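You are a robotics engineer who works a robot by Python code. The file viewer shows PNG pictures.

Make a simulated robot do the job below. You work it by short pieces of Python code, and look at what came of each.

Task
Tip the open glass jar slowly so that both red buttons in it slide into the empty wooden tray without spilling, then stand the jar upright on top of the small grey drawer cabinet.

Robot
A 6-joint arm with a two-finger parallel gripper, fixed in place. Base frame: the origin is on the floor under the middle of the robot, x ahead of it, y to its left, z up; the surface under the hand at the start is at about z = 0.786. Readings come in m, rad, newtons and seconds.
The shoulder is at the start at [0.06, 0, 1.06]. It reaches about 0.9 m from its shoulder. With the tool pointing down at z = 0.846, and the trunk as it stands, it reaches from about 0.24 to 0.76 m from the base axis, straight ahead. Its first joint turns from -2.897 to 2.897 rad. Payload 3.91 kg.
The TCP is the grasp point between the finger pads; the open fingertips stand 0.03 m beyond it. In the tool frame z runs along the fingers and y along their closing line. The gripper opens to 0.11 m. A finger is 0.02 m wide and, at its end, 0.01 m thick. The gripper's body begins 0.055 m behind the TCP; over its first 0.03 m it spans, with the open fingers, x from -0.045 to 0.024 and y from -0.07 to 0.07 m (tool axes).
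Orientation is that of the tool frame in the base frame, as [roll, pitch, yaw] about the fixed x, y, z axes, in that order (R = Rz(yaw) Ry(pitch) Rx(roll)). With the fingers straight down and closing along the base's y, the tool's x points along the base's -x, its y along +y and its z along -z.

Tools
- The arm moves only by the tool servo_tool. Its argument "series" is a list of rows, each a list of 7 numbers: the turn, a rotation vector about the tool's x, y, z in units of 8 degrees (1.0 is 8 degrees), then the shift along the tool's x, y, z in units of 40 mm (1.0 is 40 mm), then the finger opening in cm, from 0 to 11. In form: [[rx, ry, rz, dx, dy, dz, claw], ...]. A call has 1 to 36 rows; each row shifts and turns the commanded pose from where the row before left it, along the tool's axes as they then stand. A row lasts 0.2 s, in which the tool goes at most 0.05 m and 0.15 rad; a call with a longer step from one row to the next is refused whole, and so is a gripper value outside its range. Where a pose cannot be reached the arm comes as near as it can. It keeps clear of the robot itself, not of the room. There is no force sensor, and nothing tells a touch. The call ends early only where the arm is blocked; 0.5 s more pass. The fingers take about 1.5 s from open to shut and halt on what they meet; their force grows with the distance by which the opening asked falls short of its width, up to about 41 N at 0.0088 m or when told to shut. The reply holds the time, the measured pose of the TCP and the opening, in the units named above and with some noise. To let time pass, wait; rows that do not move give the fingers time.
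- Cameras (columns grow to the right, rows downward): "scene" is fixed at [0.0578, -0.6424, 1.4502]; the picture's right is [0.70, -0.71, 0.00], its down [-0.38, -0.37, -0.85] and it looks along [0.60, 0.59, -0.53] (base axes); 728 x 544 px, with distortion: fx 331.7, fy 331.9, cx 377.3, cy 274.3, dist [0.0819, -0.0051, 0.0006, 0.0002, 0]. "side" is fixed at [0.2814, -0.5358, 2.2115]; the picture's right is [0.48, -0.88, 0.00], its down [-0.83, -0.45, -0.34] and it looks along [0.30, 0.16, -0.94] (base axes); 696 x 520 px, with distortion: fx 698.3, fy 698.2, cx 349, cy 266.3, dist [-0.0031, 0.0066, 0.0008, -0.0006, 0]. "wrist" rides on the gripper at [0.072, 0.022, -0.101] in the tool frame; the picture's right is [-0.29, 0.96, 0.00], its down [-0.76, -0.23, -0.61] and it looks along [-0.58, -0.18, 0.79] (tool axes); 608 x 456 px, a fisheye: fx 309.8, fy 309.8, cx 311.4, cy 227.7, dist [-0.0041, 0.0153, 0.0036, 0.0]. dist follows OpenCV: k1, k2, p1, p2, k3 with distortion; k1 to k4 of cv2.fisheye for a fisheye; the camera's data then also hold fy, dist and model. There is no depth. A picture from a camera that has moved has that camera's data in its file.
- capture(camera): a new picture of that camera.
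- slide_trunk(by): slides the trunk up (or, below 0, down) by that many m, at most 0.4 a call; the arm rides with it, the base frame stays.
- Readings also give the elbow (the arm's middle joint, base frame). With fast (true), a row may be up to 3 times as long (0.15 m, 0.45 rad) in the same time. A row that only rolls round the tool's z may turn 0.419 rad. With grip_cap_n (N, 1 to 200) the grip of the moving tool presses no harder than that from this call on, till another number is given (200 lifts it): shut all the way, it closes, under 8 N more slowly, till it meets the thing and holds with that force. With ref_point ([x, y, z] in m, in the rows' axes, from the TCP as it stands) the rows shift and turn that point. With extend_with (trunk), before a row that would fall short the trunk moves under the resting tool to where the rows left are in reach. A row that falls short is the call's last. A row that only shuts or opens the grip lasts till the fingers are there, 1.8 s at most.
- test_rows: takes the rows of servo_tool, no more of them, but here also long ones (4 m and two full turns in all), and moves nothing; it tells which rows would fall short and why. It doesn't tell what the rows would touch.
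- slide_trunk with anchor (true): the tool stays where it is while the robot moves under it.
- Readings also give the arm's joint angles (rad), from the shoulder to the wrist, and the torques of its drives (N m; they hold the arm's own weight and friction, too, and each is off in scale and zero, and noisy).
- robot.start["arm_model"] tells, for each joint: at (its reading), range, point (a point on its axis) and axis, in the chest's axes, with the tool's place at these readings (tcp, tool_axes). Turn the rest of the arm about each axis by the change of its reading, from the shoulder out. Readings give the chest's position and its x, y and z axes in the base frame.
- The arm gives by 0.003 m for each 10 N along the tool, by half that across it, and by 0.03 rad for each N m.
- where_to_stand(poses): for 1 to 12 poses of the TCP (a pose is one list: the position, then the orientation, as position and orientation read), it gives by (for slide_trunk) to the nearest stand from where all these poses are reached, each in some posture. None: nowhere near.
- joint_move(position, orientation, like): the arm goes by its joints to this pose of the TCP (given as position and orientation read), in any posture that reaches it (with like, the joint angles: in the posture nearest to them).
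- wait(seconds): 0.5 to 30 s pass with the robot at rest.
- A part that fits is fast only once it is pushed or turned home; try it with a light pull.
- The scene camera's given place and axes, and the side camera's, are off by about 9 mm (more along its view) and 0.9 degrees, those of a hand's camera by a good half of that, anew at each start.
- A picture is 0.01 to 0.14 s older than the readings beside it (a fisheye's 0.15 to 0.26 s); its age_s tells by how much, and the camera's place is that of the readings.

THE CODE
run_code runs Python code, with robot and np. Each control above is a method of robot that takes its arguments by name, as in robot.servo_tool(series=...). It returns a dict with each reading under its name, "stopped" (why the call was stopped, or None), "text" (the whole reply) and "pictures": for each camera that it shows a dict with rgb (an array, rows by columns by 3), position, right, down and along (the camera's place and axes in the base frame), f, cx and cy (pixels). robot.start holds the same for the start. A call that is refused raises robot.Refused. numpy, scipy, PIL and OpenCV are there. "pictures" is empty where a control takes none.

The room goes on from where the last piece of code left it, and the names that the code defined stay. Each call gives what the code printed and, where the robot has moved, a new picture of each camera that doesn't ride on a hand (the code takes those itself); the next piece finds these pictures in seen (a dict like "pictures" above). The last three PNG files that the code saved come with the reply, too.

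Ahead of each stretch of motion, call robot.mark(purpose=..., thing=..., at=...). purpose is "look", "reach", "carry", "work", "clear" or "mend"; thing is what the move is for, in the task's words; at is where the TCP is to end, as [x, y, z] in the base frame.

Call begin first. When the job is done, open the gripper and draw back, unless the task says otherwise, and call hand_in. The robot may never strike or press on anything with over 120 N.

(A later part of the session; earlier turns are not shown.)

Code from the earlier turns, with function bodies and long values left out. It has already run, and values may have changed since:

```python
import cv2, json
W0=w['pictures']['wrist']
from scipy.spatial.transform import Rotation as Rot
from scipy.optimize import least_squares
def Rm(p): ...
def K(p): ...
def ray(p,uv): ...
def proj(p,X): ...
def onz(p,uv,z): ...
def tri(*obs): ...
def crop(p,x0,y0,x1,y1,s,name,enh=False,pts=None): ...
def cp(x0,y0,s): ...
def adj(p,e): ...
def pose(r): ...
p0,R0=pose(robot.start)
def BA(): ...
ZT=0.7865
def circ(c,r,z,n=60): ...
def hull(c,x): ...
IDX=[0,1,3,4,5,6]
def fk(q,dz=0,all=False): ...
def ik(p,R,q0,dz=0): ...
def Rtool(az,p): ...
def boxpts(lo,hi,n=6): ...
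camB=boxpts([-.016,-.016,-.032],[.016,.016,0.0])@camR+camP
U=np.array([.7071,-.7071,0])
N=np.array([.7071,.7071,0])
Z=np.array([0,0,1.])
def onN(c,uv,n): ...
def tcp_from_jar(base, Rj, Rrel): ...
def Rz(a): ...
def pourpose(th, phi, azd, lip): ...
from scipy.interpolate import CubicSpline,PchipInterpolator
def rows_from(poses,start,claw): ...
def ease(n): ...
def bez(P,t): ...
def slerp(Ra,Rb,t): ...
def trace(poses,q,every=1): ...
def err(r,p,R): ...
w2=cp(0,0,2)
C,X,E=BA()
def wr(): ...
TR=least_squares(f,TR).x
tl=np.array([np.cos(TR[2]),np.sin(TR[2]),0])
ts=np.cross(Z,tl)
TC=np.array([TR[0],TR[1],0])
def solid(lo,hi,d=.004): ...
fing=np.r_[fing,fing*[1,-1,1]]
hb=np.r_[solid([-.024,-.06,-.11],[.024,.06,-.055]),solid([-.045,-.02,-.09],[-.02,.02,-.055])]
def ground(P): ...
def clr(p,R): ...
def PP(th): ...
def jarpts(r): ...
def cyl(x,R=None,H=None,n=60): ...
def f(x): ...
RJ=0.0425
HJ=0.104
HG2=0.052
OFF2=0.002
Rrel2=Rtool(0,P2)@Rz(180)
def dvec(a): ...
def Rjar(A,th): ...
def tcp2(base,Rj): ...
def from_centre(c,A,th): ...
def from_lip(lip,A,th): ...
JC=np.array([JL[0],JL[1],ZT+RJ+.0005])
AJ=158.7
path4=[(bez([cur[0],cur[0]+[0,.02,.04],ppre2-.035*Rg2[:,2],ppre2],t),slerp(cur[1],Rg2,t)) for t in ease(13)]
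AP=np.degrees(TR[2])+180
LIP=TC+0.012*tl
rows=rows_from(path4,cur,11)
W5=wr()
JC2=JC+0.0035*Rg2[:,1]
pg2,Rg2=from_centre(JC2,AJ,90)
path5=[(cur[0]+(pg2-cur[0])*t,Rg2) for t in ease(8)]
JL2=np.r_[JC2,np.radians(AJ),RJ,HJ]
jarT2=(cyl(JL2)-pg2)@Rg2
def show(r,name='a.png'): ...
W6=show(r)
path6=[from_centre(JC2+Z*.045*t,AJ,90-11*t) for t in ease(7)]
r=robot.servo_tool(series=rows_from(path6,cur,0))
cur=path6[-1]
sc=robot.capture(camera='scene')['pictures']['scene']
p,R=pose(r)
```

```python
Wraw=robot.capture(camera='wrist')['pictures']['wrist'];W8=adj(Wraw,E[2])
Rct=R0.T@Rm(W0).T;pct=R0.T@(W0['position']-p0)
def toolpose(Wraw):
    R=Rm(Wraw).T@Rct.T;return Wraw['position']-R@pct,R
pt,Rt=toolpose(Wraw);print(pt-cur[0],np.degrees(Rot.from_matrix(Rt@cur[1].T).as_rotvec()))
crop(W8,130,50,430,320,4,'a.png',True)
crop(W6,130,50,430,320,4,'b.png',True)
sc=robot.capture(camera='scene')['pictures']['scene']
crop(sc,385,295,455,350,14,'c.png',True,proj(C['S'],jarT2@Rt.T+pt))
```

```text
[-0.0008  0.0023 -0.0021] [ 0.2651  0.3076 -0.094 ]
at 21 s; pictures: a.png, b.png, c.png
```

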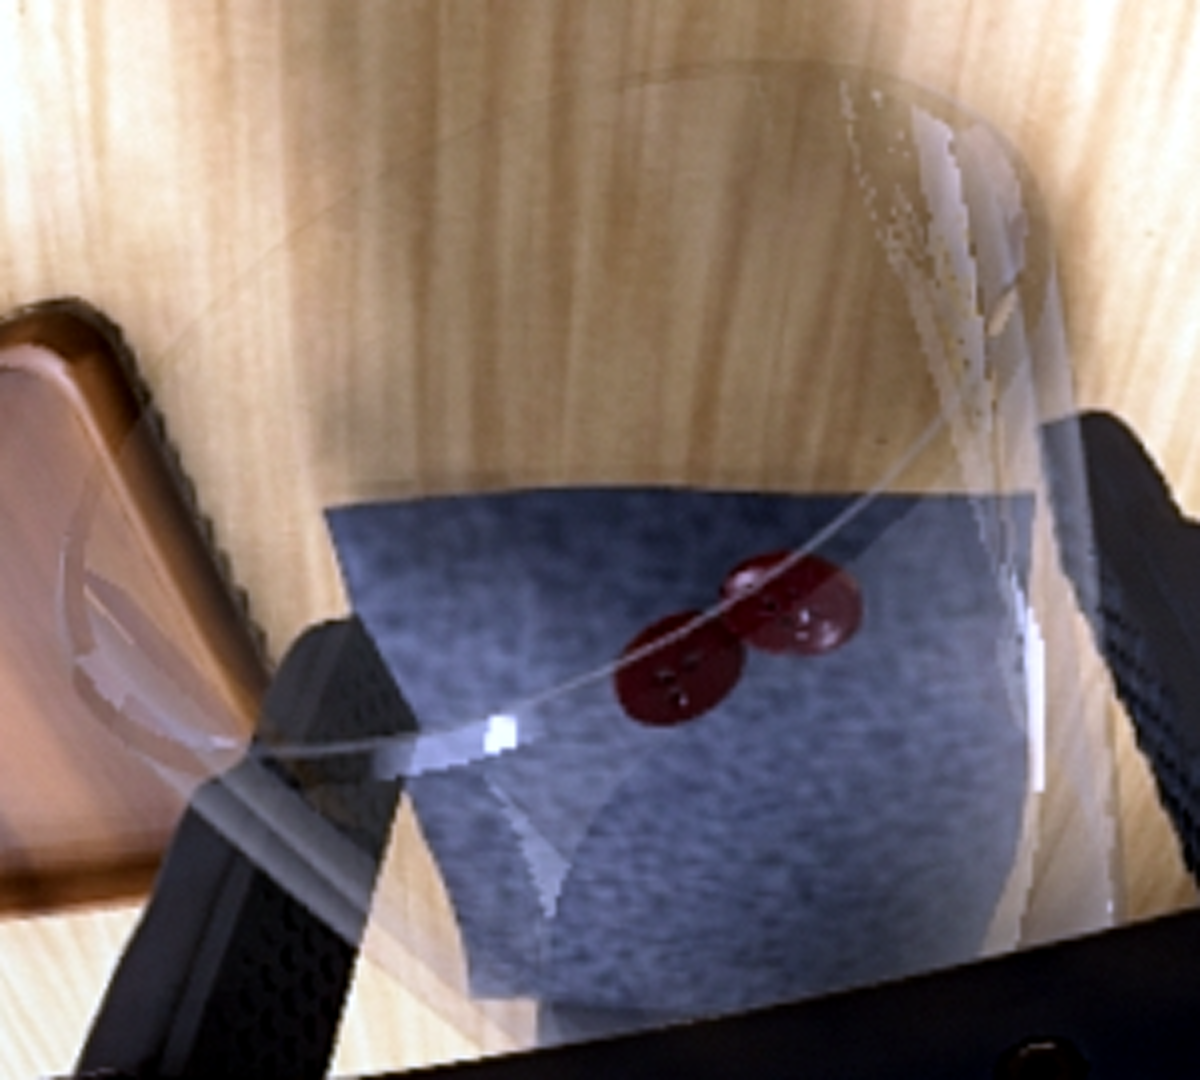

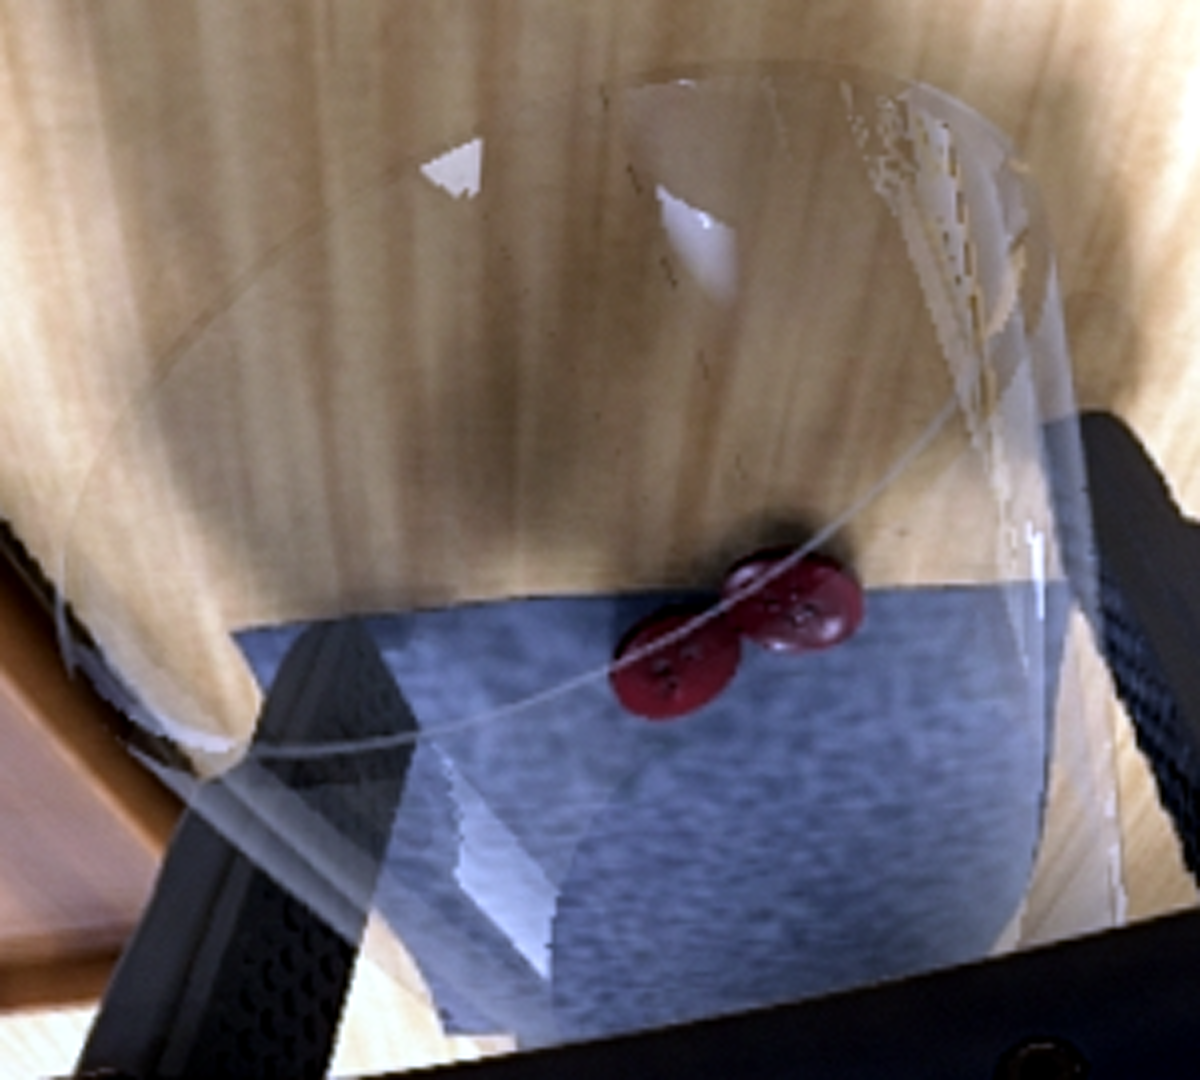

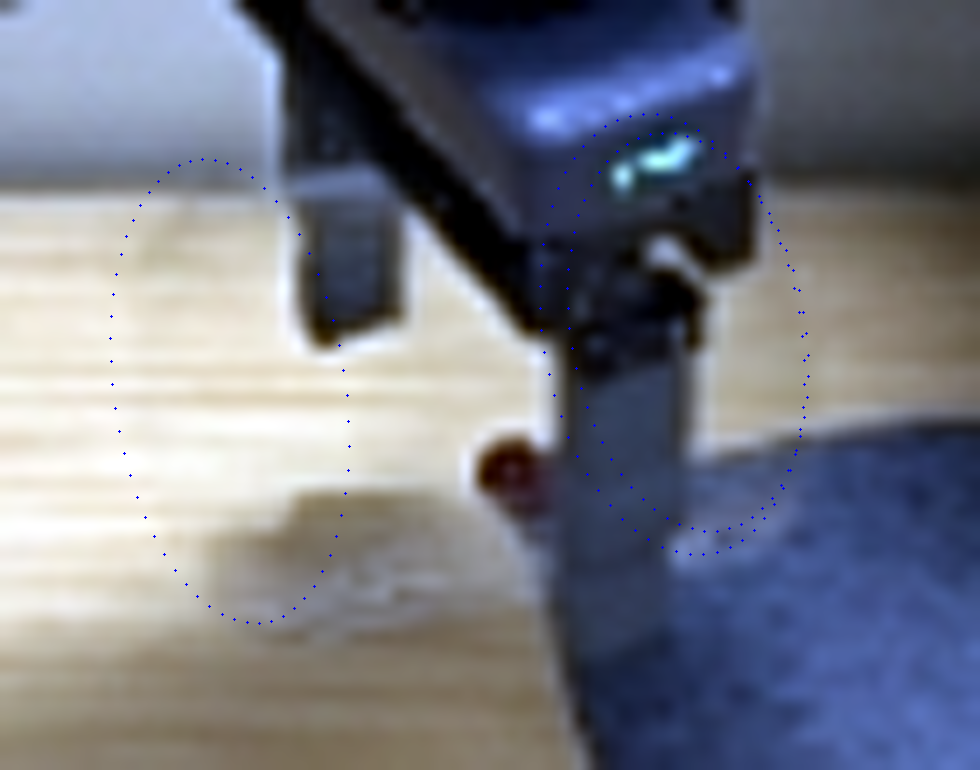

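```python
w4=cp(130,50,4)
WT=dict(W8);WT['position']=Rt.T@(W8['position']-pt)
for k in('right','down','along'): WT[k]=Rt.T@W8[k]
outer=[w4(*q) for q in [(58,590),(78,680),(130,750),(1040,200),(960,100),(860,65),(750,60),(600,85),(430,155),(270,250),(160,375),(95,470)]]
inner=[w4(*q) for q in [(260,750),(400,740),(560,688),(700,620),(820,537),(940,420)]]
sil=[w4(*q) for q in [(200,815),(360,935),(470,1015),(1075,400),(1100,620),(1125,900)]]
def jarpose(x):  # jar frame in tool frame, x: offsets of the mouth centre, tilts
    Rj=Rrel2.T@Rot.from_rotvec([x[3],x[4],0]).as_matrix()
    m=Rrel2.T@(np.array([0,0,HJ-HG2])+x[:3])+[0,0,OFF2];return m,Rj
def fj(x,outer,inner,sil,Rr):
    m,Rj=jarpose(x);out=[]
    def ring(rad,z): return circ([0,0],rad,z,180)@Rj.T+m
    for pts,P in((outer,ring(Rr,0)),(inner,ring(Rr-x[5],0)),(sil,np.r_[ring(Rr,0),ring(Rr,-HJ)])):
        h=cv2.convexHull(proj(WT,P).astype(np.float32));out+=[cv2.pointPolygonTest(h,(float(u),float(v)),True) for u,v in pts]
    return np.r_[out,(x[5]-.003)/.001]
for Rr in(.042,.043):
    o=least_squares(lambda x:fj(x-1,outer,inner,sil,Rr),np.r_[0,0,0,0,0,.003]+1,diff_step=1e-4);print(Rr,o.x-1,np.degrees(o.x[3:5]-1),np.round(o.fun,1))
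```

```text
0.042 [-0.0002  0.004  -0.0003 -0.0313 -0.0049  0.0032] [-1.7925 -0.2783] [-0.8  0.8 -0.   0.9 -0.1 -0.2  0.1  0.2  1.  -1.2  1.1 -0.1 -0.7  0.1
  1.   0.5  0.2 -0.9 -1.7 -0.   1.6 -1.1 -0.7  1.3  0.2]
0.043 [ 0.0017  0.0046 -0.0014 -0.0315 -0.0051  0.0032] [-1.8025 -0.2917] [-0.8  0.8 -0.1  0.8 -0.1 -0.2  0.2  0.3  1.  -1.2  1.1 -0.1 -0.7  0.1
  1.   0.5  0.2 -0.9 -1.7  0.   1.7 -1.1 -0.7  1.3  0.2]
at 21 s; pictures: none, as the robot has not moved
```

```python
jarT=np.concatenate([circ([0,0],RJ,h-HG2,72) for h in np.linspace(0,HJ,30)])@Rrel2+[0,0,OFF2]
hl2=PchipInterpolator([78,84,90,95,100,106,140],[.054,.039,.0275,.0215,.0178,.0165,.016])
def PQ(th): return from_lip(LIP+Z*(ZT+float(hl2(th))),AP,th)
for th in (78,81,84,87,90,95,100,105,110,120,130,135): print(th,PQ(th)[0],clr(*PQ(th)))
pe,Re=PQ(78);ce=pe+OFF2*Re[:,2];c0=cur[0]+OFF2*cur[1][:,2]
path7=[from_centre(bez([c0,(c0+ce)/2+Z*.025,ce],t),AJ+(AP-AJ)*t,79-t) for t in ease(22)]
print([float(clr(*a).min()) for a in path7]);rows=rows_from(path7,cur,0);print(np.abs(np.array(rows)).max(0))
robot.mark(purpose='carry',thing='open glass jar',at=[float(v) for v in pe])
r=robot.servo_tool(series=rows);print(r['text'],r['stopped']);cur=path7[-1];err(r,*cur)
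def show(name='a.png'):
    Wraw=robot.capture(camera='wrist')['pictures']['wrist'];W=adj(Wraw,E[2]);p,R=toolpose(Wraw)
    rim=np.array([TC+a*TR[3]*tl+b*TR[4]*ts+Z*TR[5] for a in np.linspace(-1,1,15) for b in np.linspace(-1,1,15) if max(abs(a),abs(b))==1])
    crop(W,0,0,608,456,2,name,False,proj(W,np.r_[jarT2@R.T+p,rim]));print('settled',p-cur[0]);return W
W9=show()
```

```text
78 [ 0.5269 -0.4905  0.8733] [0.0213 0.0378 0.1219 0.1677]
81 [ 0.5277 -0.4889  0.8684] [0.0169 0.0325 0.1156 0.1578]
84 [ 0.5286 -0.4872  0.8643] [0.0134 0.0281 0.1099 0.1485]
87 [ 0.5296 -0.4853  0.8609] [0.0107 0.0245 0.1047 0.1397]
90 [ 0.5307 -0.4833  0.8584] [0.009  0.0219 0.1003 0.1316]
95 [ 0.5326 -0.4797  0.8567] [0.0077 0.0201 0.0952 0.1141]
100 [ 0.5346 -0.4758  0.857 ] [0.0086 0.0206 0.0917 0.0972]
105 [ 0.5368 -0.4716  0.8593] [0.0111 0.0233 0.0899 0.0889]
110 [ 0.5392 -0.4671  0.8622] [0.0109 0.0269 0.0885 0.081 ]
120 [ 0.5442 -0.4575  0.8669] [0.0106 0.0336 0.0838 0.0821]
130 [ 0.5496 -0.4474  0.8697] [0.0105 0.0393 0.0765 0.0621]
135 [ 0.5523 -0.4421  0.8703] [0.0105 0.0417 0.072  0.0491]
[0.0366, 0.0373, 0.0383, 0.0397, 0.0412, 0.0428, 0.0333, 0.0277, 0.0279, 0.0341, 0.0404, 0.0408, 0.0398, 0.0384, 0.0312, 0.0217, 0.0204, 0.0208, 0.0207, 0.0209, 0.0209, 0.0213]
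[0.0529 0.0089 0.8562 0.3579 0.3641 0.0662 0.    ]
time: 26.6
position: [0.5272, -0.4907, 0.874]
orientation: [-3.137, 0.052, 1.09]
gripper_width: 0.085
joint angles: [0.794, 1.347, 0.0, 0.403, -0.054, 1.379, 1.269]
joint torques: [0.72, -27.72, 0.05, -9.34, -0.23, 0.01, 0.05]
elbow: [0.3033, -0.2502, 1.1695]
joints allow a turn about the tool's z of: [1.745, -4.189]
trunk travel left (down, up): [-0.5, 0.09]
chest position: [0.0009, -0.0007, 1.059]
chest axes: [[1.0, 0.0, -0.001], [0.0, 1.0, 0.0009], [0.001, -0.0009, 1.0]] None
err [ 0.0003 -0.0002  0.0007] [0.1402 0.2232 0.1779]
settled [0.0016 0.0002 0.0007]
at 27 s; pictures: scene, side, a.png
```

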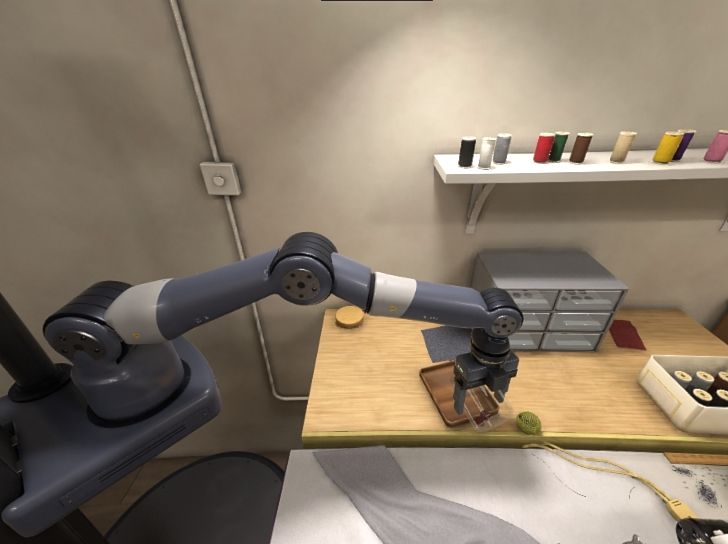

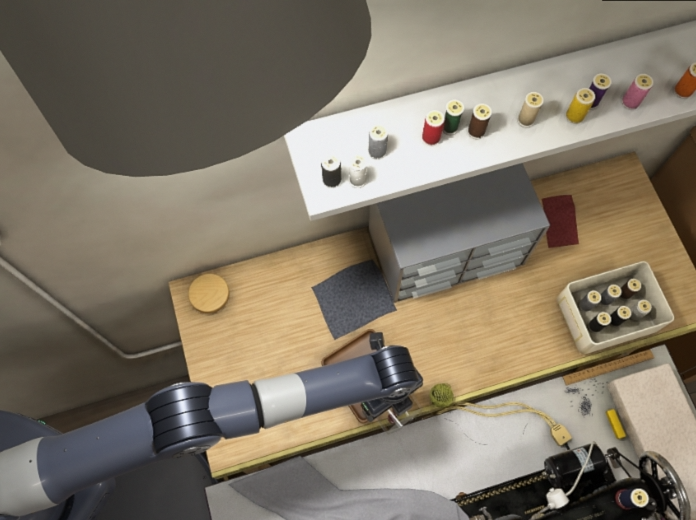

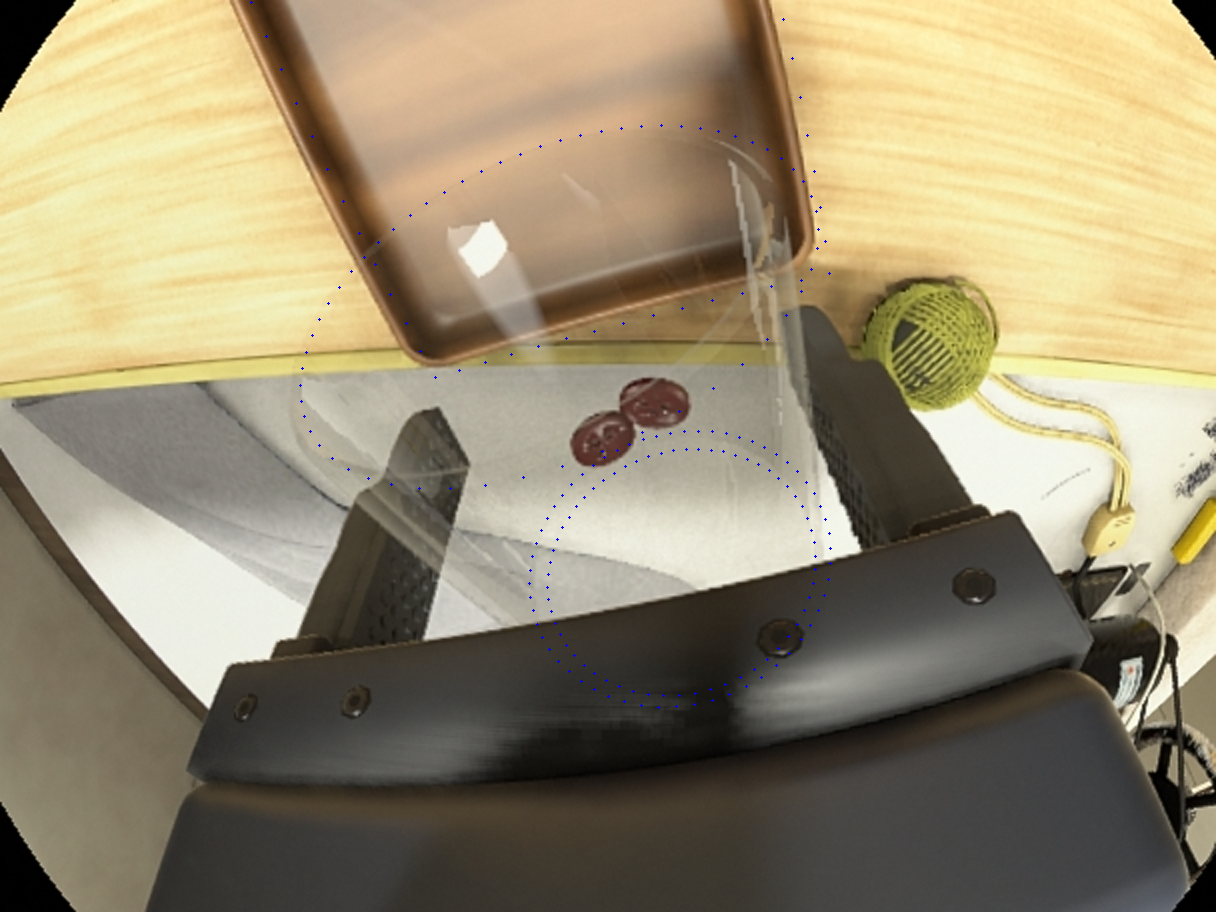

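```python
v=np.r_[.5,1,1.5,np.full(6,1.7),1.4,1.1,np.full(22,.85),.6,.3];ths=78+np.cumsum(v);print(ths[-1],len(ths))
path8=[PQ(t) for t in ths]
robot.mark(purpose='work',thing='open glass jar, to slide the red buttons into the wooden tray',at=[float(a) for a in path8[-1][0]])
r=robot.servo_tool(series=rows_from(path8,cur,0));print(r['text'],r['stopped']);cur=path8[-1];TH=ths[-1];err(r,*cur)
W10=show()
sc=robot.capture(camera='scene')['pictures']['scene']
crop(sc,410,340,530,450,9,'b.png')
```

```text
113.30000000000003 35
time: 33.8
position: [0.5408, -0.4635, 0.8643]
orientation: [-3.136, 0.669, 1.089]
gripper_width: 0.085
joint angles: [0.576, 1.312, 0.0, 0.648, -0.719, 1.215, 1.751]
joint torques: [0.65, -26.76, 0.04, -8.88, -1.19, 0.23, 0.05]
elbow: [0.3502, -0.188, 1.1839]
joints allow a turn about the tool's z of: [1.222, -4.712]
trunk travel left (down, up): [-0.5, 0.09]
chest position: [0.0011, -0.0004, 1.059]
chest axes: [[1.0, 0.0, -0.0013], [0.0, 1.0, 0.0006], [0.0013, -0.0006, 1.0]] None
err [0.     0.0005 0.0003] [ 0.0894  0.237  -0.0644]
settled [ 0.0026 -0.     -0.0011]
at 34 s; pictures: scene, side, a.png, b.png
```

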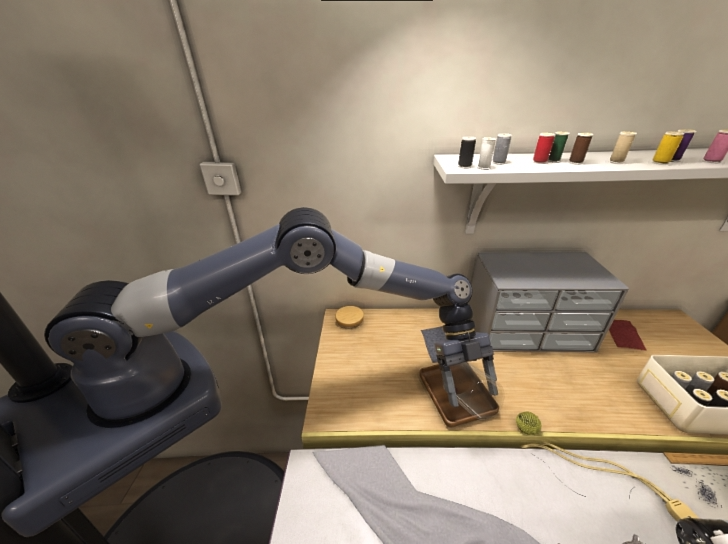

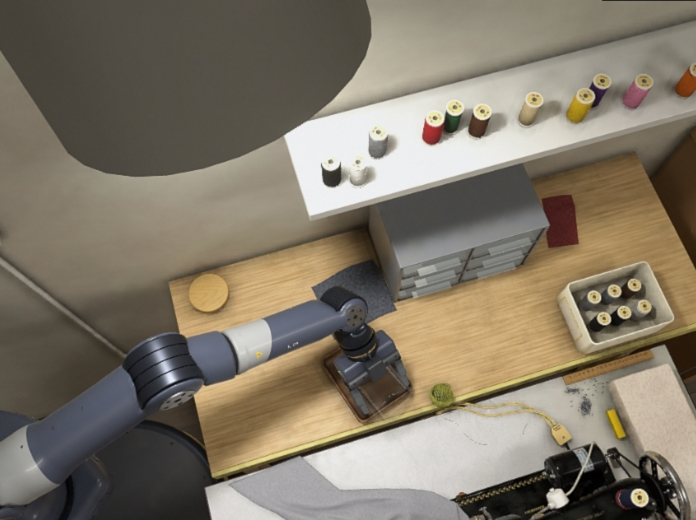

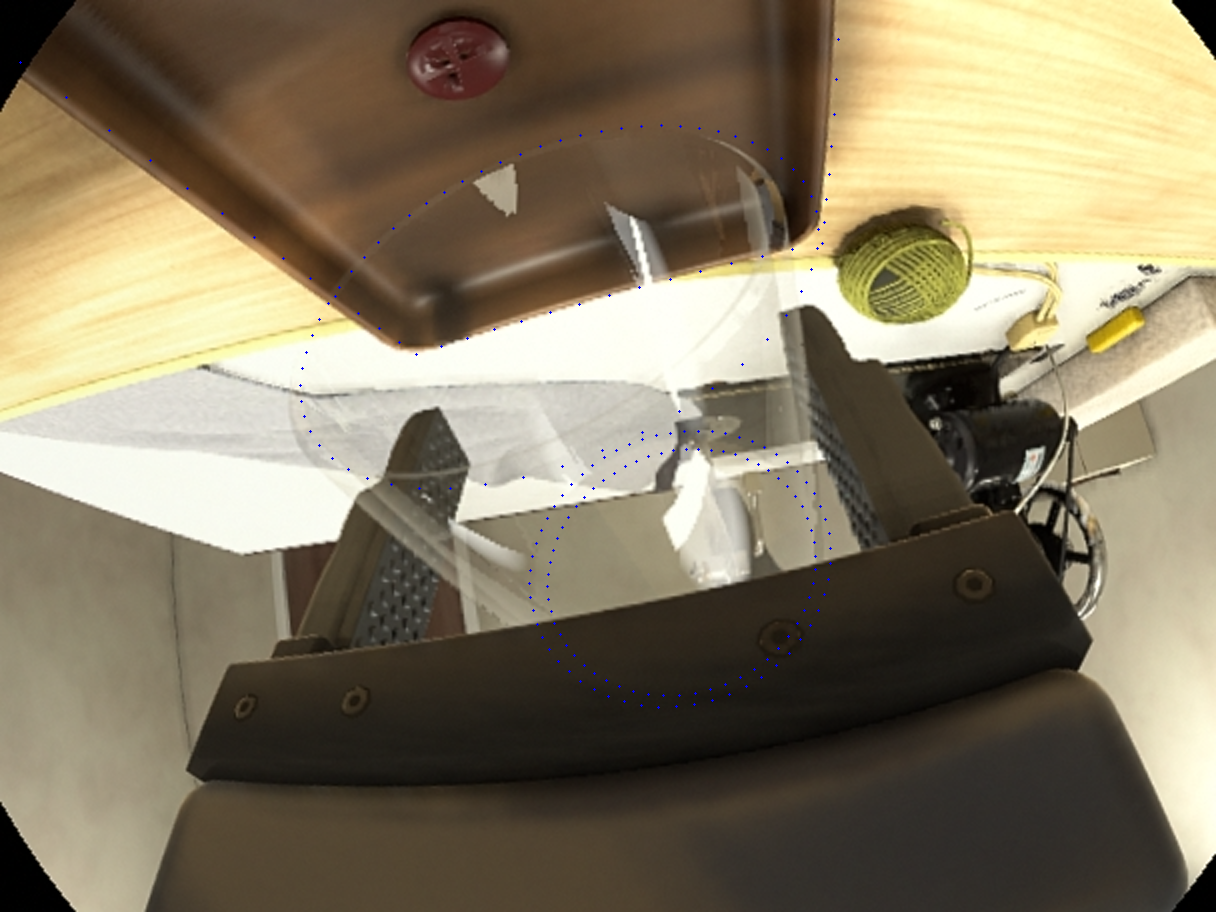

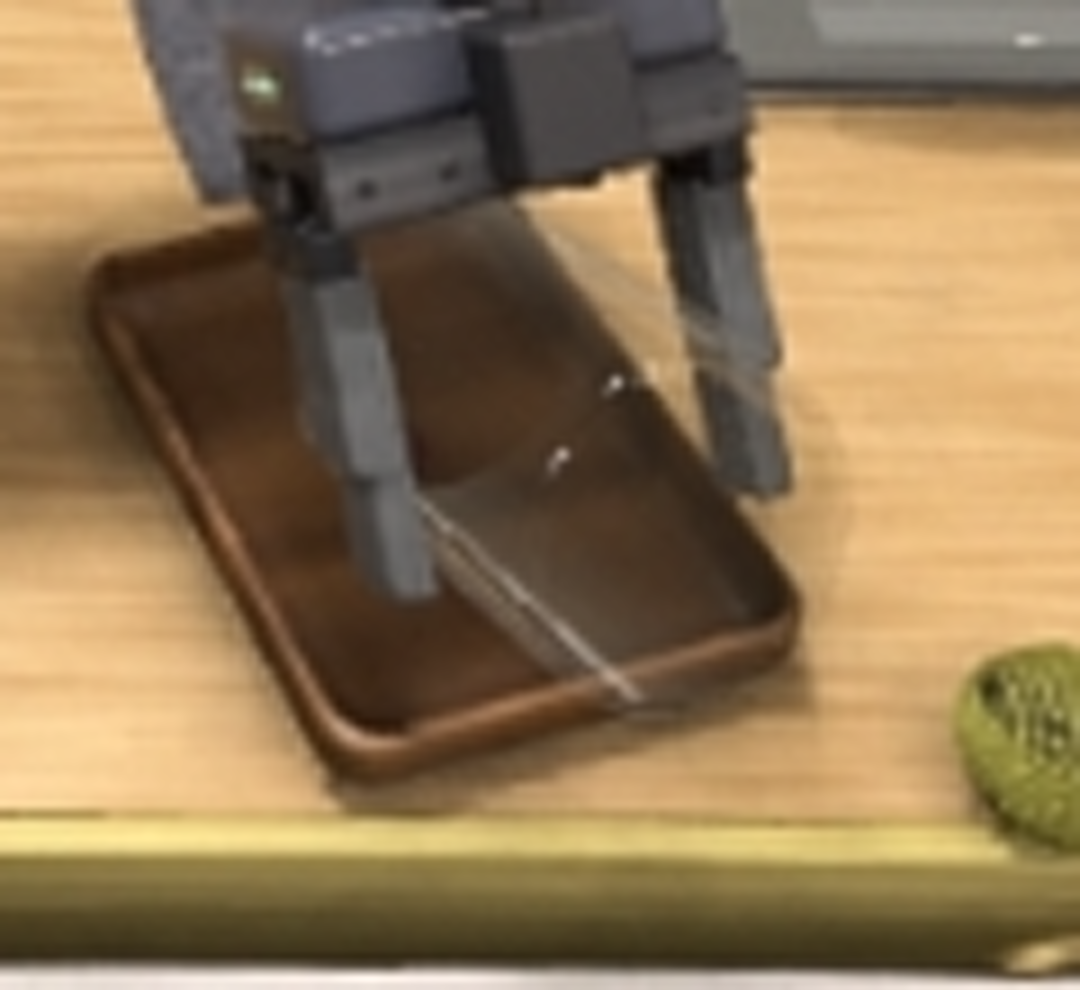

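```python
W10=show()
sc=robot.capture(camera='scene')['pictures']['scene'];sd=robot.capture(camera='side')['pictures']['side']
crop(sd,290,290,450,440,7,'b.png')
b=onz(W10,w2(458,58),.794);print(b,(b-TC)@tl,(b-TC)@ts,proj(C['S'],b))
crop(sc,410,340,530,450,9,'c.png',True,proj(C['S'],b))
```

```text
settled [ 0.0026 -0.     -0.0011]
[ 0.5614 -0.4131  0.794 ] -0.012913248645813993 -0.005443989943590192 [[451.0806 386.4921]]
at 34 s; pictures: a.png, b.png, c.png
```

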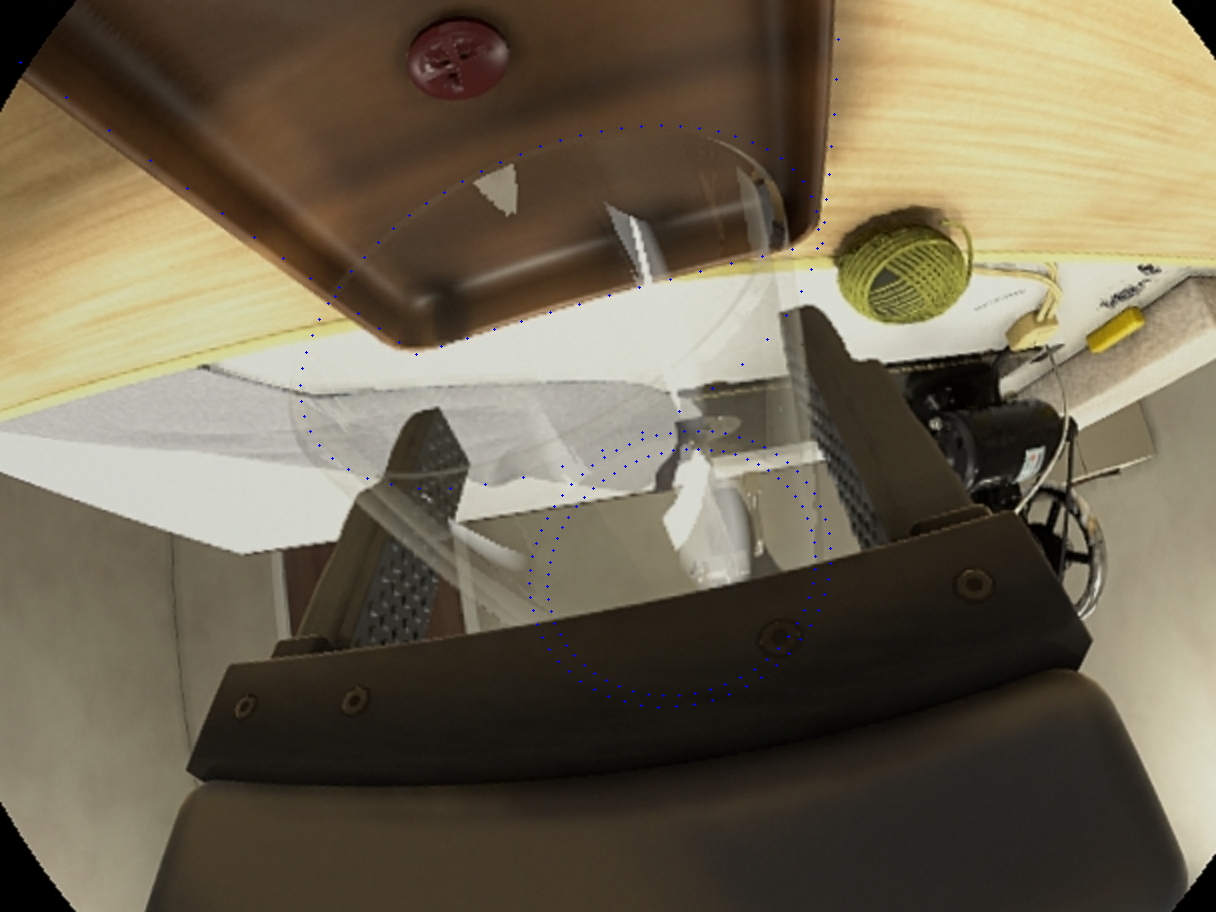

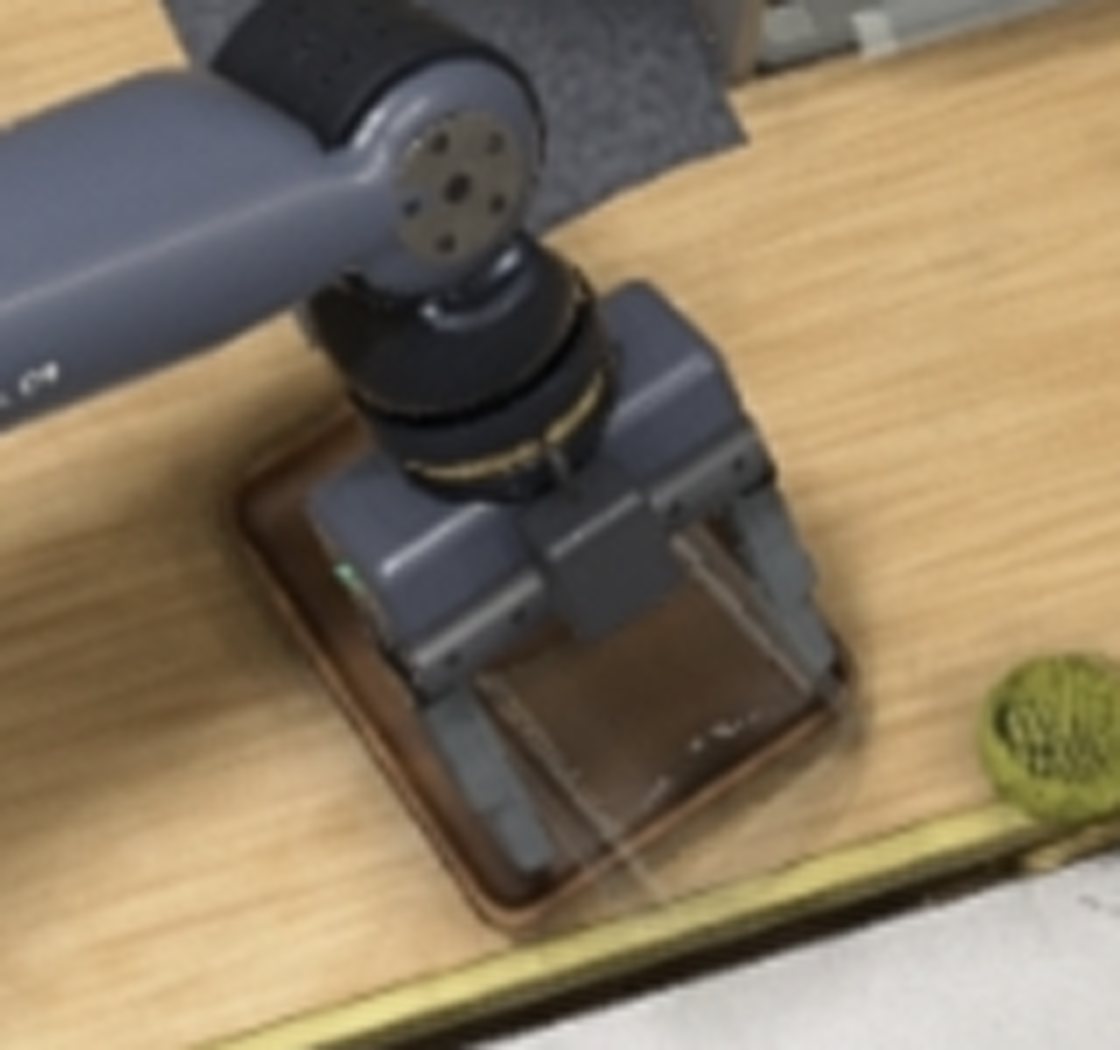

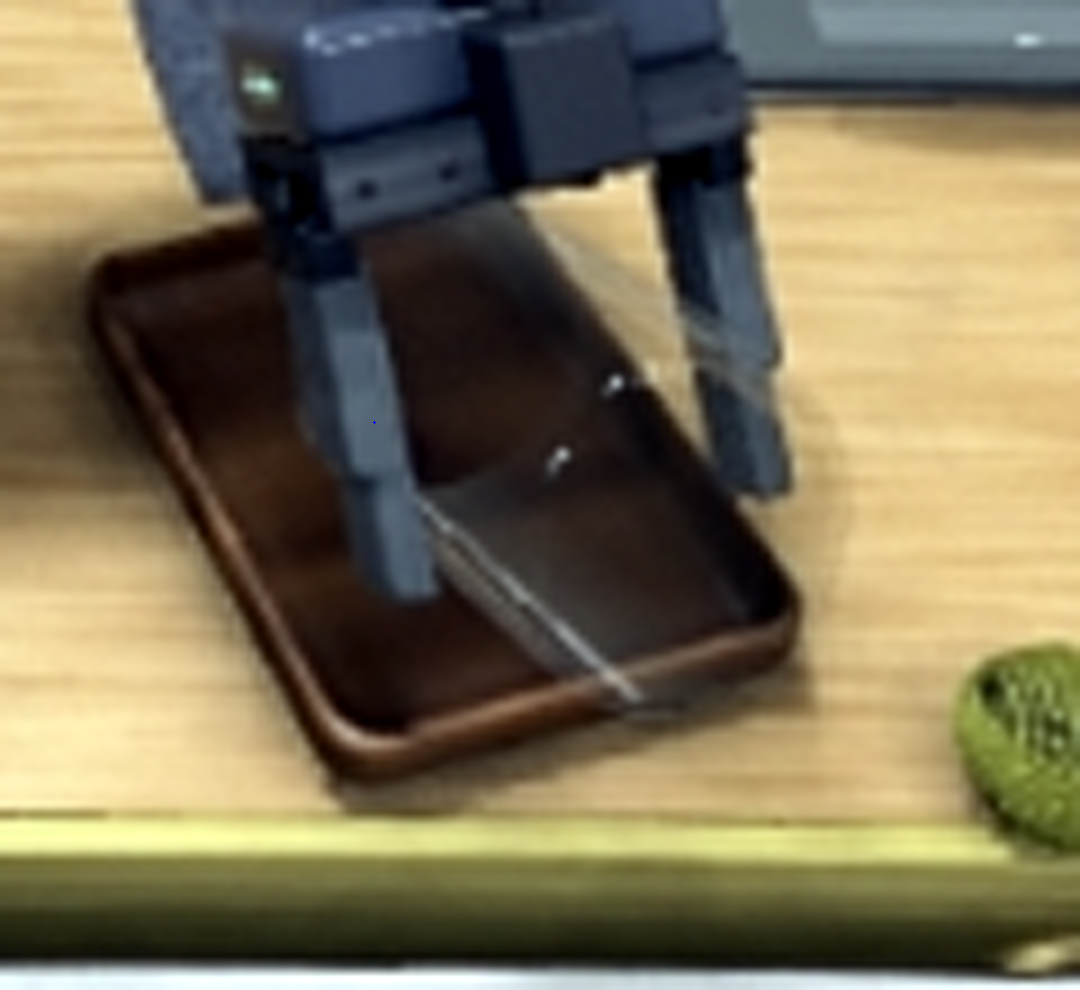

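```python
ZC=0.9922
def dbox(P,lo,hi):
    Q=np.c_[P@U,P@N,P[:,2]];d=np.maximum(np.maximum(np.array(lo)-Q,Q-np.array(hi)),0);return np.linalg.norm(d,axis=1)
BOX={'cab':([.802,.215,ZT],[1.1,.41,ZC]),'shelf':([.648,.258,1.238],[1.6,.43,1.33]),'br':([.75,.29,1.2],[.785,.43,1.24]),'br2':([.75,.37,1.05],[.785,.43,1.24])}
def clr2(p,R,q,jar=True,fg=None):
    fr=fk(q,all=True)[2];arm=np.r_[np.linspace(fr[3][0],fr[5][0],10),np.linspace(fr[5][0],p-.11*R[:,2],5)]
    P=np.r_[jarT if jar else jarT[:0],fing if fg is None else fg,hb,camB,[[.075,.02,-.15]]]@R.T+p
    return {k:(round(float(dbox(P,*b).min()),3),round(float(dbox(arm,*b).min()-.055),3)) for k,b in BOX.items()}
def trap(n,a=4):
    v=np.minimum(1,np.minimum(np.arange(1,n+1),np.arange(n,0,-1))/(a+.5));return np.cumsum(v)/v.sum()
AZP=-15;PB=.867*U+.292*N
ph,Rp=tcp2(PB+Z*(ZC+.025),Rz(AZP))
pa,Ra=cur
ts_=trap(30);rt=np.r_[0,trap(25),np.ones(4)]
path9=[(bez([pa,pa+Z*.21,ph-.2*dvec(AZP)+Z*.025,ph],t),slerp(Ra,Rp,s)) for t,s in zip(ts_,rt)]
q=np.array(r['joint angles'])
for i,(p,R) in enumerate(path9):
    q,e=ik(p,R,q)
    print(i,p,np.round(q[IDX],2),round(e,4),clr(p,R).min(),clr2(p,R,q))
rows9=rows_from(path9,cur,0);a=np.array(rows9);print(np.linalg.norm(a[:,:3],axis=1).max()*8,np.linalg.norm(a[:,3:6],axis=1).max()*.04)
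print(robot.test_rows(series=rows9)['text'])
```

```text
0 [ 0.5408 -0.464   0.8692] [ 0.58  1.31  0.64 -0.72  1.22  1.74] 0.0 0.016 {'cab': (0.085, 0.082), 'shelf': (0.301, 0.147), 'br': (0.281, 0.164), 'br2': (0.208, 0.155)}
1 [ 0.541  -0.4638  0.8795] [ 0.58  1.29  0.65 -0.7   1.22  1.74] 0.0 0.0268 {'cab': (0.086, 0.085), 'shelf': (0.29, 0.14), 'br': (0.269, 0.156), 'br2': (0.202, 0.157)}
2 [ 0.5414 -0.4632  0.8943] [ 0.59  1.25  0.66 -0.66  1.22  1.74] 0.0 0.0428 {'cab': (0.087, 0.09), 'shelf': (0.27, 0.129), 'br': (0.251, 0.146), 'br2': (0.195, 0.162)}
3 [ 0.5426 -0.4619  0.913 ] [ 0.6   1.2   0.68 -0.6   1.21  1.74] 0.0 0.0632 {'cab': (0.085, 0.097), 'shelf': (0.244, 0.117), 'br': (0.227, 0.135), 'br2': (0.186, 0.169)}
4 [ 0.5446 -0.4596  0.9326] [ 0.61  1.16  0.69 -0.53  1.2   1.75] 0.0 0.0856 {'cab': (0.082, 0.105), 'shelf': (0.216, 0.106), 'br': (0.203, 0.129), 'br2': (0.175, 0.179)}
5 [ 0.5473 -0.4567  0.9507] [ 0.63  1.11  0.71 -0.45  1.18  1.76] 0.0 0.1057 {'cab': (0.085, 0.115), 'shelf': (0.19, 0.099), 'br': (0.181, 0.129), 'br2': (0.17, 0.19)}
6 [ 0.5508 -0.4533  0.9673] [ 0.64  1.07  0.73 -0.36  1.17  1.77] 0.0 0.1201 {'cab': (0.096, 0.126), 'shelf': (0.167, 0.097), 'br': (0.163, 0.133), 'br2': (0.171, 0.201)}
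7 [ 0.555  -0.4493  0.9826] [ 0.66  1.03  0.74 -0.28  1.14  1.79] 0.0 0.1317 {'cab': (0.101, 0.137), 'shelf': (0.147, 0.097), 'br': (0.15, 0.14), 'br2': (0.172, 0.212)}
8 [ 0.56   -0.445   0.9966] [ 0.67  1.    0.76 -0.2   1.12  1.81] 0.0 0.1432 {'cab': (0.095, 0.147), 'shelf': (0.131, 0.099), 'br': (0.135, 0.149), 'br2': (0.173, 0.222)}
9 [ 0.5658 -0.4404  1.0093] [ 0.68  0.96  0.78 -0.12  1.09  1.83] 0.0 0.1629 {'cab': (0.089, 0.156), 'shelf': (0.12, 0.103), 'br': (0.123, 0.157), 'br2': (0.174, 0.228)}
10 [ 0.5724 -0.4355  1.0207] [ 0.69  0.94  0.8  -0.04  1.05  1.85] 0.0 0.1707 {'cab': (0.083, 0.163), 'shelf': (0.112, 0.108), 'br': (0.116, 0.161), 'br2': (0.176, 0.228)}
11 [ 0.5798 -0.4305  1.0309] [0.7  0.91 0.82 0.04 1.01 1.86] 0.0 0.1779 {'cab': (0.079, 0.169), 'shelf': (0.098, 0.113), 'br': (0.11, 0.162), 'br2': (0.178, 0.228)}
12 [ 0.588  -0.4255  1.04  ] [0.71 0.89 0.85 0.13 0.96 1.88] 0.0 0.1843 {'cab': (0.078, 0.173), 'shelf': (0.087, 0.116), 'br': (0.107, 0.16), 'br2': (0.18, 0.226)}
13 [ 0.597  -0.4205  1.048 ] [0.71 0.87 0.88 0.21 0.91 1.9 ] 0.0 0.1902 {'cab': (0.079, 0.175), 'shelf': (0.08, 0.118), 'br': (0.106, 0.156), 'br2': (0.18, 0.224)}
14 [ 0.6068 -0.4156  1.055 ] [0.71 0.86 0.9  0.3  0.85 1.9 ] 0.0 0.1912 {'cab': (0.08, 0.176), 'shelf': (0.076, 0.116), 'br': (0.108, 0.152), 'br2': (0.169, 0.22)}
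15 [ 0.6174 -0.411   1.0609] [0.71 0.85 0.93 0.39 0.79 1.91] 0.0 0.1901 {'cab': (0.078, 0.174), 'shelf': (0.074, 0.114), 'br': (0.109, 0.148), 'br2': (0.158, 0.216)}
16 [ 0.6289 -0.4067  1.0659] [0.71 0.85 0.95 0.49 0.72 1.9 ] 0.0 0.1923 {'cab': (0.072, 0.171), 'shelf': (0.073, 0.111), 'br': (0.111, 0.142), 'br2': (0.147, 0.21)}
17 [ 0.6412 -0.4028  1.0699] [0.71 0.85 0.97 0.6  0.65 1.88] 0.0 0.1966 {'cab': (0.062, 0.166), 'shelf': (0.074, 0.107), 'br': (0.109, 0.136), 'br2': (0.137, 0.202)}
18 [ 0.6544 -0.3993  1.0731] [0.7  0.86 0.99 0.73 0.59 1.84] 0.0 0.2135 {'cab': (0.049, 0.159), 'shelf': (0.075, 0.103), 'br': (0.107, 0.129), 'br2': (0.127, 0.194)}
19 [ 0.6684 -0.3965  1.0755] [0.69 0.87 1.   0.88 0.52 1.78] 0.0 0.2232 {'cab': (0.034, 0.15), 'shelf': (0.075, 0.099), 'br': (0.1, 0.122), 'br2': (0.118, 0.184)}
20 [ 0.6834 -0.3943  1.077 ] [0.67 0.89 1.   1.05 0.46 1.7 ] 0.0 0.227 {'cab': (0.026, 0.139), 'shelf': (0.075, 0.095), 'br': (0.09, 0.114), 'br2': (0.106, 0.173)}
21 [ 0.6991 -0.3928  1.0779] [0.65 0.92 0.99 1.26 0.41 1.58] 0.0 0.2276 {'cab': (0.026, 0.127), 'shelf': (0.074, 0.093), 'br': (0.082, 0.105), 'br2': (0.093, 0.161)}
22 [ 0.7158 -0.3922  1.0781] [0.64 0.95 0.97 1.46 0.38 1.46] 0.0 0.2338 {'cab': (0.028, 0.114), 'shelf': (0.073, 0.092), 'br': (0.077, 0.097), 'br2': (0.08, 0.147)}
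23 [ 0.7334 -0.3925  1.0776] [0.62 0.99 0.92 1.6  0.35 1.38] 0.0 0.2359 {'cab': (0.03, 0.1), 'shelf': (0.069, 0.09), 'br': (0.073, 0.087), 'br2': (0.068, 0.133)}
24 [ 0.7519 -0.3939  1.0766] [0.6  1.04 0.85 1.65 0.33 1.37] 0.0 0.2366 {'cab': (0.031, 0.087), 'shelf': (0.064, 0.088), 'br': (0.072, 0.078), 'br2': (0.061, 0.118)}
25 [ 0.7713 -0.3963  1.075 ] [0.58 1.1  0.76 1.6  0.31 1.45] 0.0 0.2359 {'cab': (0.03, 0.076), 'shelf': (0.057, 0.085), 'br': (0.068, 0.07), 'br2': (0.054, 0.104)}
26 [ 0.7893 -0.3994  1.0731] [0.57 1.16 0.65 1.43 0.3  1.63] 0.0 0.2341 {'cab': (0.028, 0.067), 'shelf': (0.05, 0.079), 'br': (0.059, 0.064), 'br2': (0.051, 0.092)}
27 [ 0.8033 -0.4025  1.0715] [0.57 1.21 0.54 1.28 0.31 1.79] 0.0 0.2325 {'cab': (0.027, 0.06), 'shelf': (0.045, 0.077), 'br': (0.054, 0.061), 'br2': (0.051, 0.085)}
28 [ 0.8128 -0.4048  1.0703] [0.56 1.25 0.47 1.17 0.31 1.91] 0.0 0.2313 {'cab': (0.026, 0.057), 'shelf': (0.043, 0.076), 'br': (0.053, 0.06), 'br2': (0.051, 0.08)}
29 [ 0.8177 -0.4061  1.0697] [0.56 1.27 0.42 1.1  0.32 1.98] 0.0 0.2307 {'cab': (0.025, 0.055), 'shelf': (0.042, 0.075), 'br': (0.053, 0.059), 'br2': (0.051, 0.077)}
6.021781979447613 0.019804716670530787
every row is in reach
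at 34 s; pictures: scene, side
```

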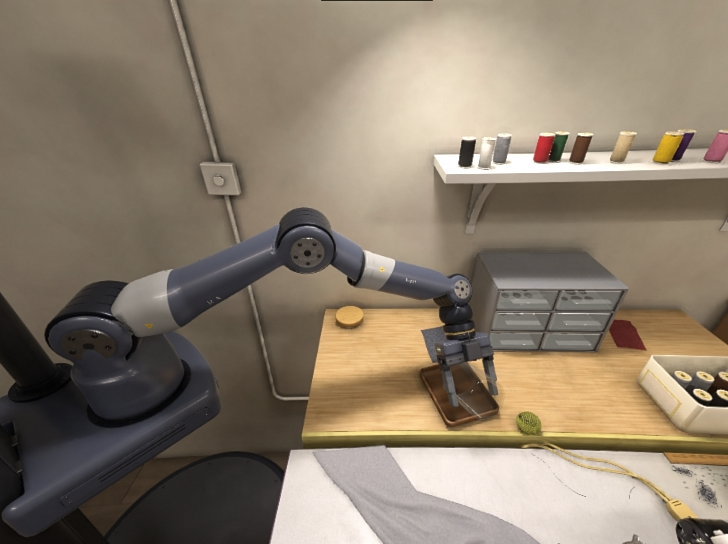

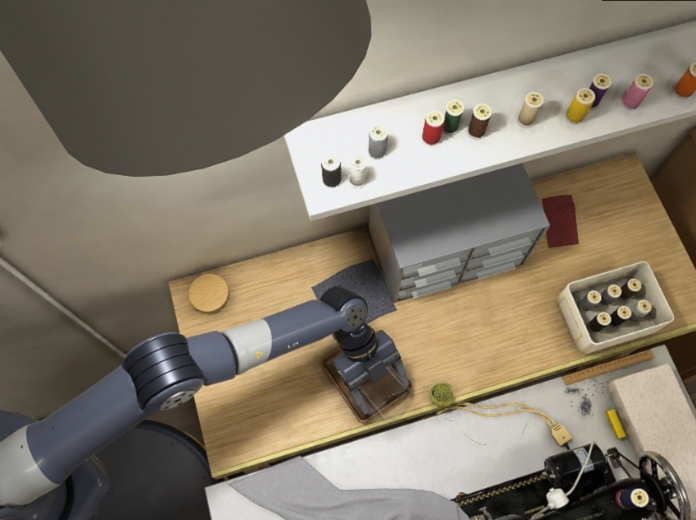

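```python
robot.mark(purpose='carry',thing='open glass jar, onto the small grey drawer cabinet',at=[float(a) for a in ph-Z*.025])
r=robot.servo_tool(series=rows9);print(r['text'],r['stopped']);cur=path9[-1];err(r,*cur)
Wraw=robot.capture(camera='wrist')['pictures']['wrist'];W11=adj(Wraw,E[2]);pt,Rt=toolpose(Wraw);print(pt-cur[0])
cabtop=np.array([u*U+n*N+Z*ZC for u in np.linspace(.8025,1.0995,30) for n in np.linspace(.230,.405,18) if u in(.8025,1.0995) or n in(.230,.405)])
crop(W11,0,0,608,456,2,'a.png',False,proj(W11,np.r_[jarT2@Rt.T+pt,cabtop]))
sc=robot.capture(camera='scene')['pictures']['scene'];sd=robot.capture(camera='side')['pictures']['side']
crop(sc,460,190,580,310,9,'b.png',True,proj(C['S'],np.r_[jarT2@Rt.T+pt,cabtop]))
crop(sd,310,170,490,430,5,'c.png',False,proj(C['D'],np.r_[jarT2@Rt.T+pt,cabtop]))
```

```text
time: 40.5
position: [0.8191, -0.4047, 1.0708]
orientation: [-3.121, -1.305, -0.278]
gripper_width: 0.085
joint angles: [0.56, 1.264, 0.0, 0.436, 1.114, 0.325, 1.972]
joint torques: [1.03, -28.87, 0.08, -11.24, 0.42, -0.65, 0.01]
elbow: [0.3488, -0.1802, 1.1995]
joints allow a turn about the tool's z of: [1.047, -4.887]
trunk travel left (down, up): [-0.5, 0.09]
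chest position: [0.0014, -0.0003, 1.059]
chest axes: [[1.0, 0.0, -0.0015], [0.0, 1.0, 0.0006], [0.0015, -0.0006, 1.0]] None
err [0.0014 0.0014 0.0011] [0.3576 0.1387 0.2108]
[ 0.003  -0.0008  0.0008]
at 40 s; pictures: scene, side, a.png, b.png, c.png
```

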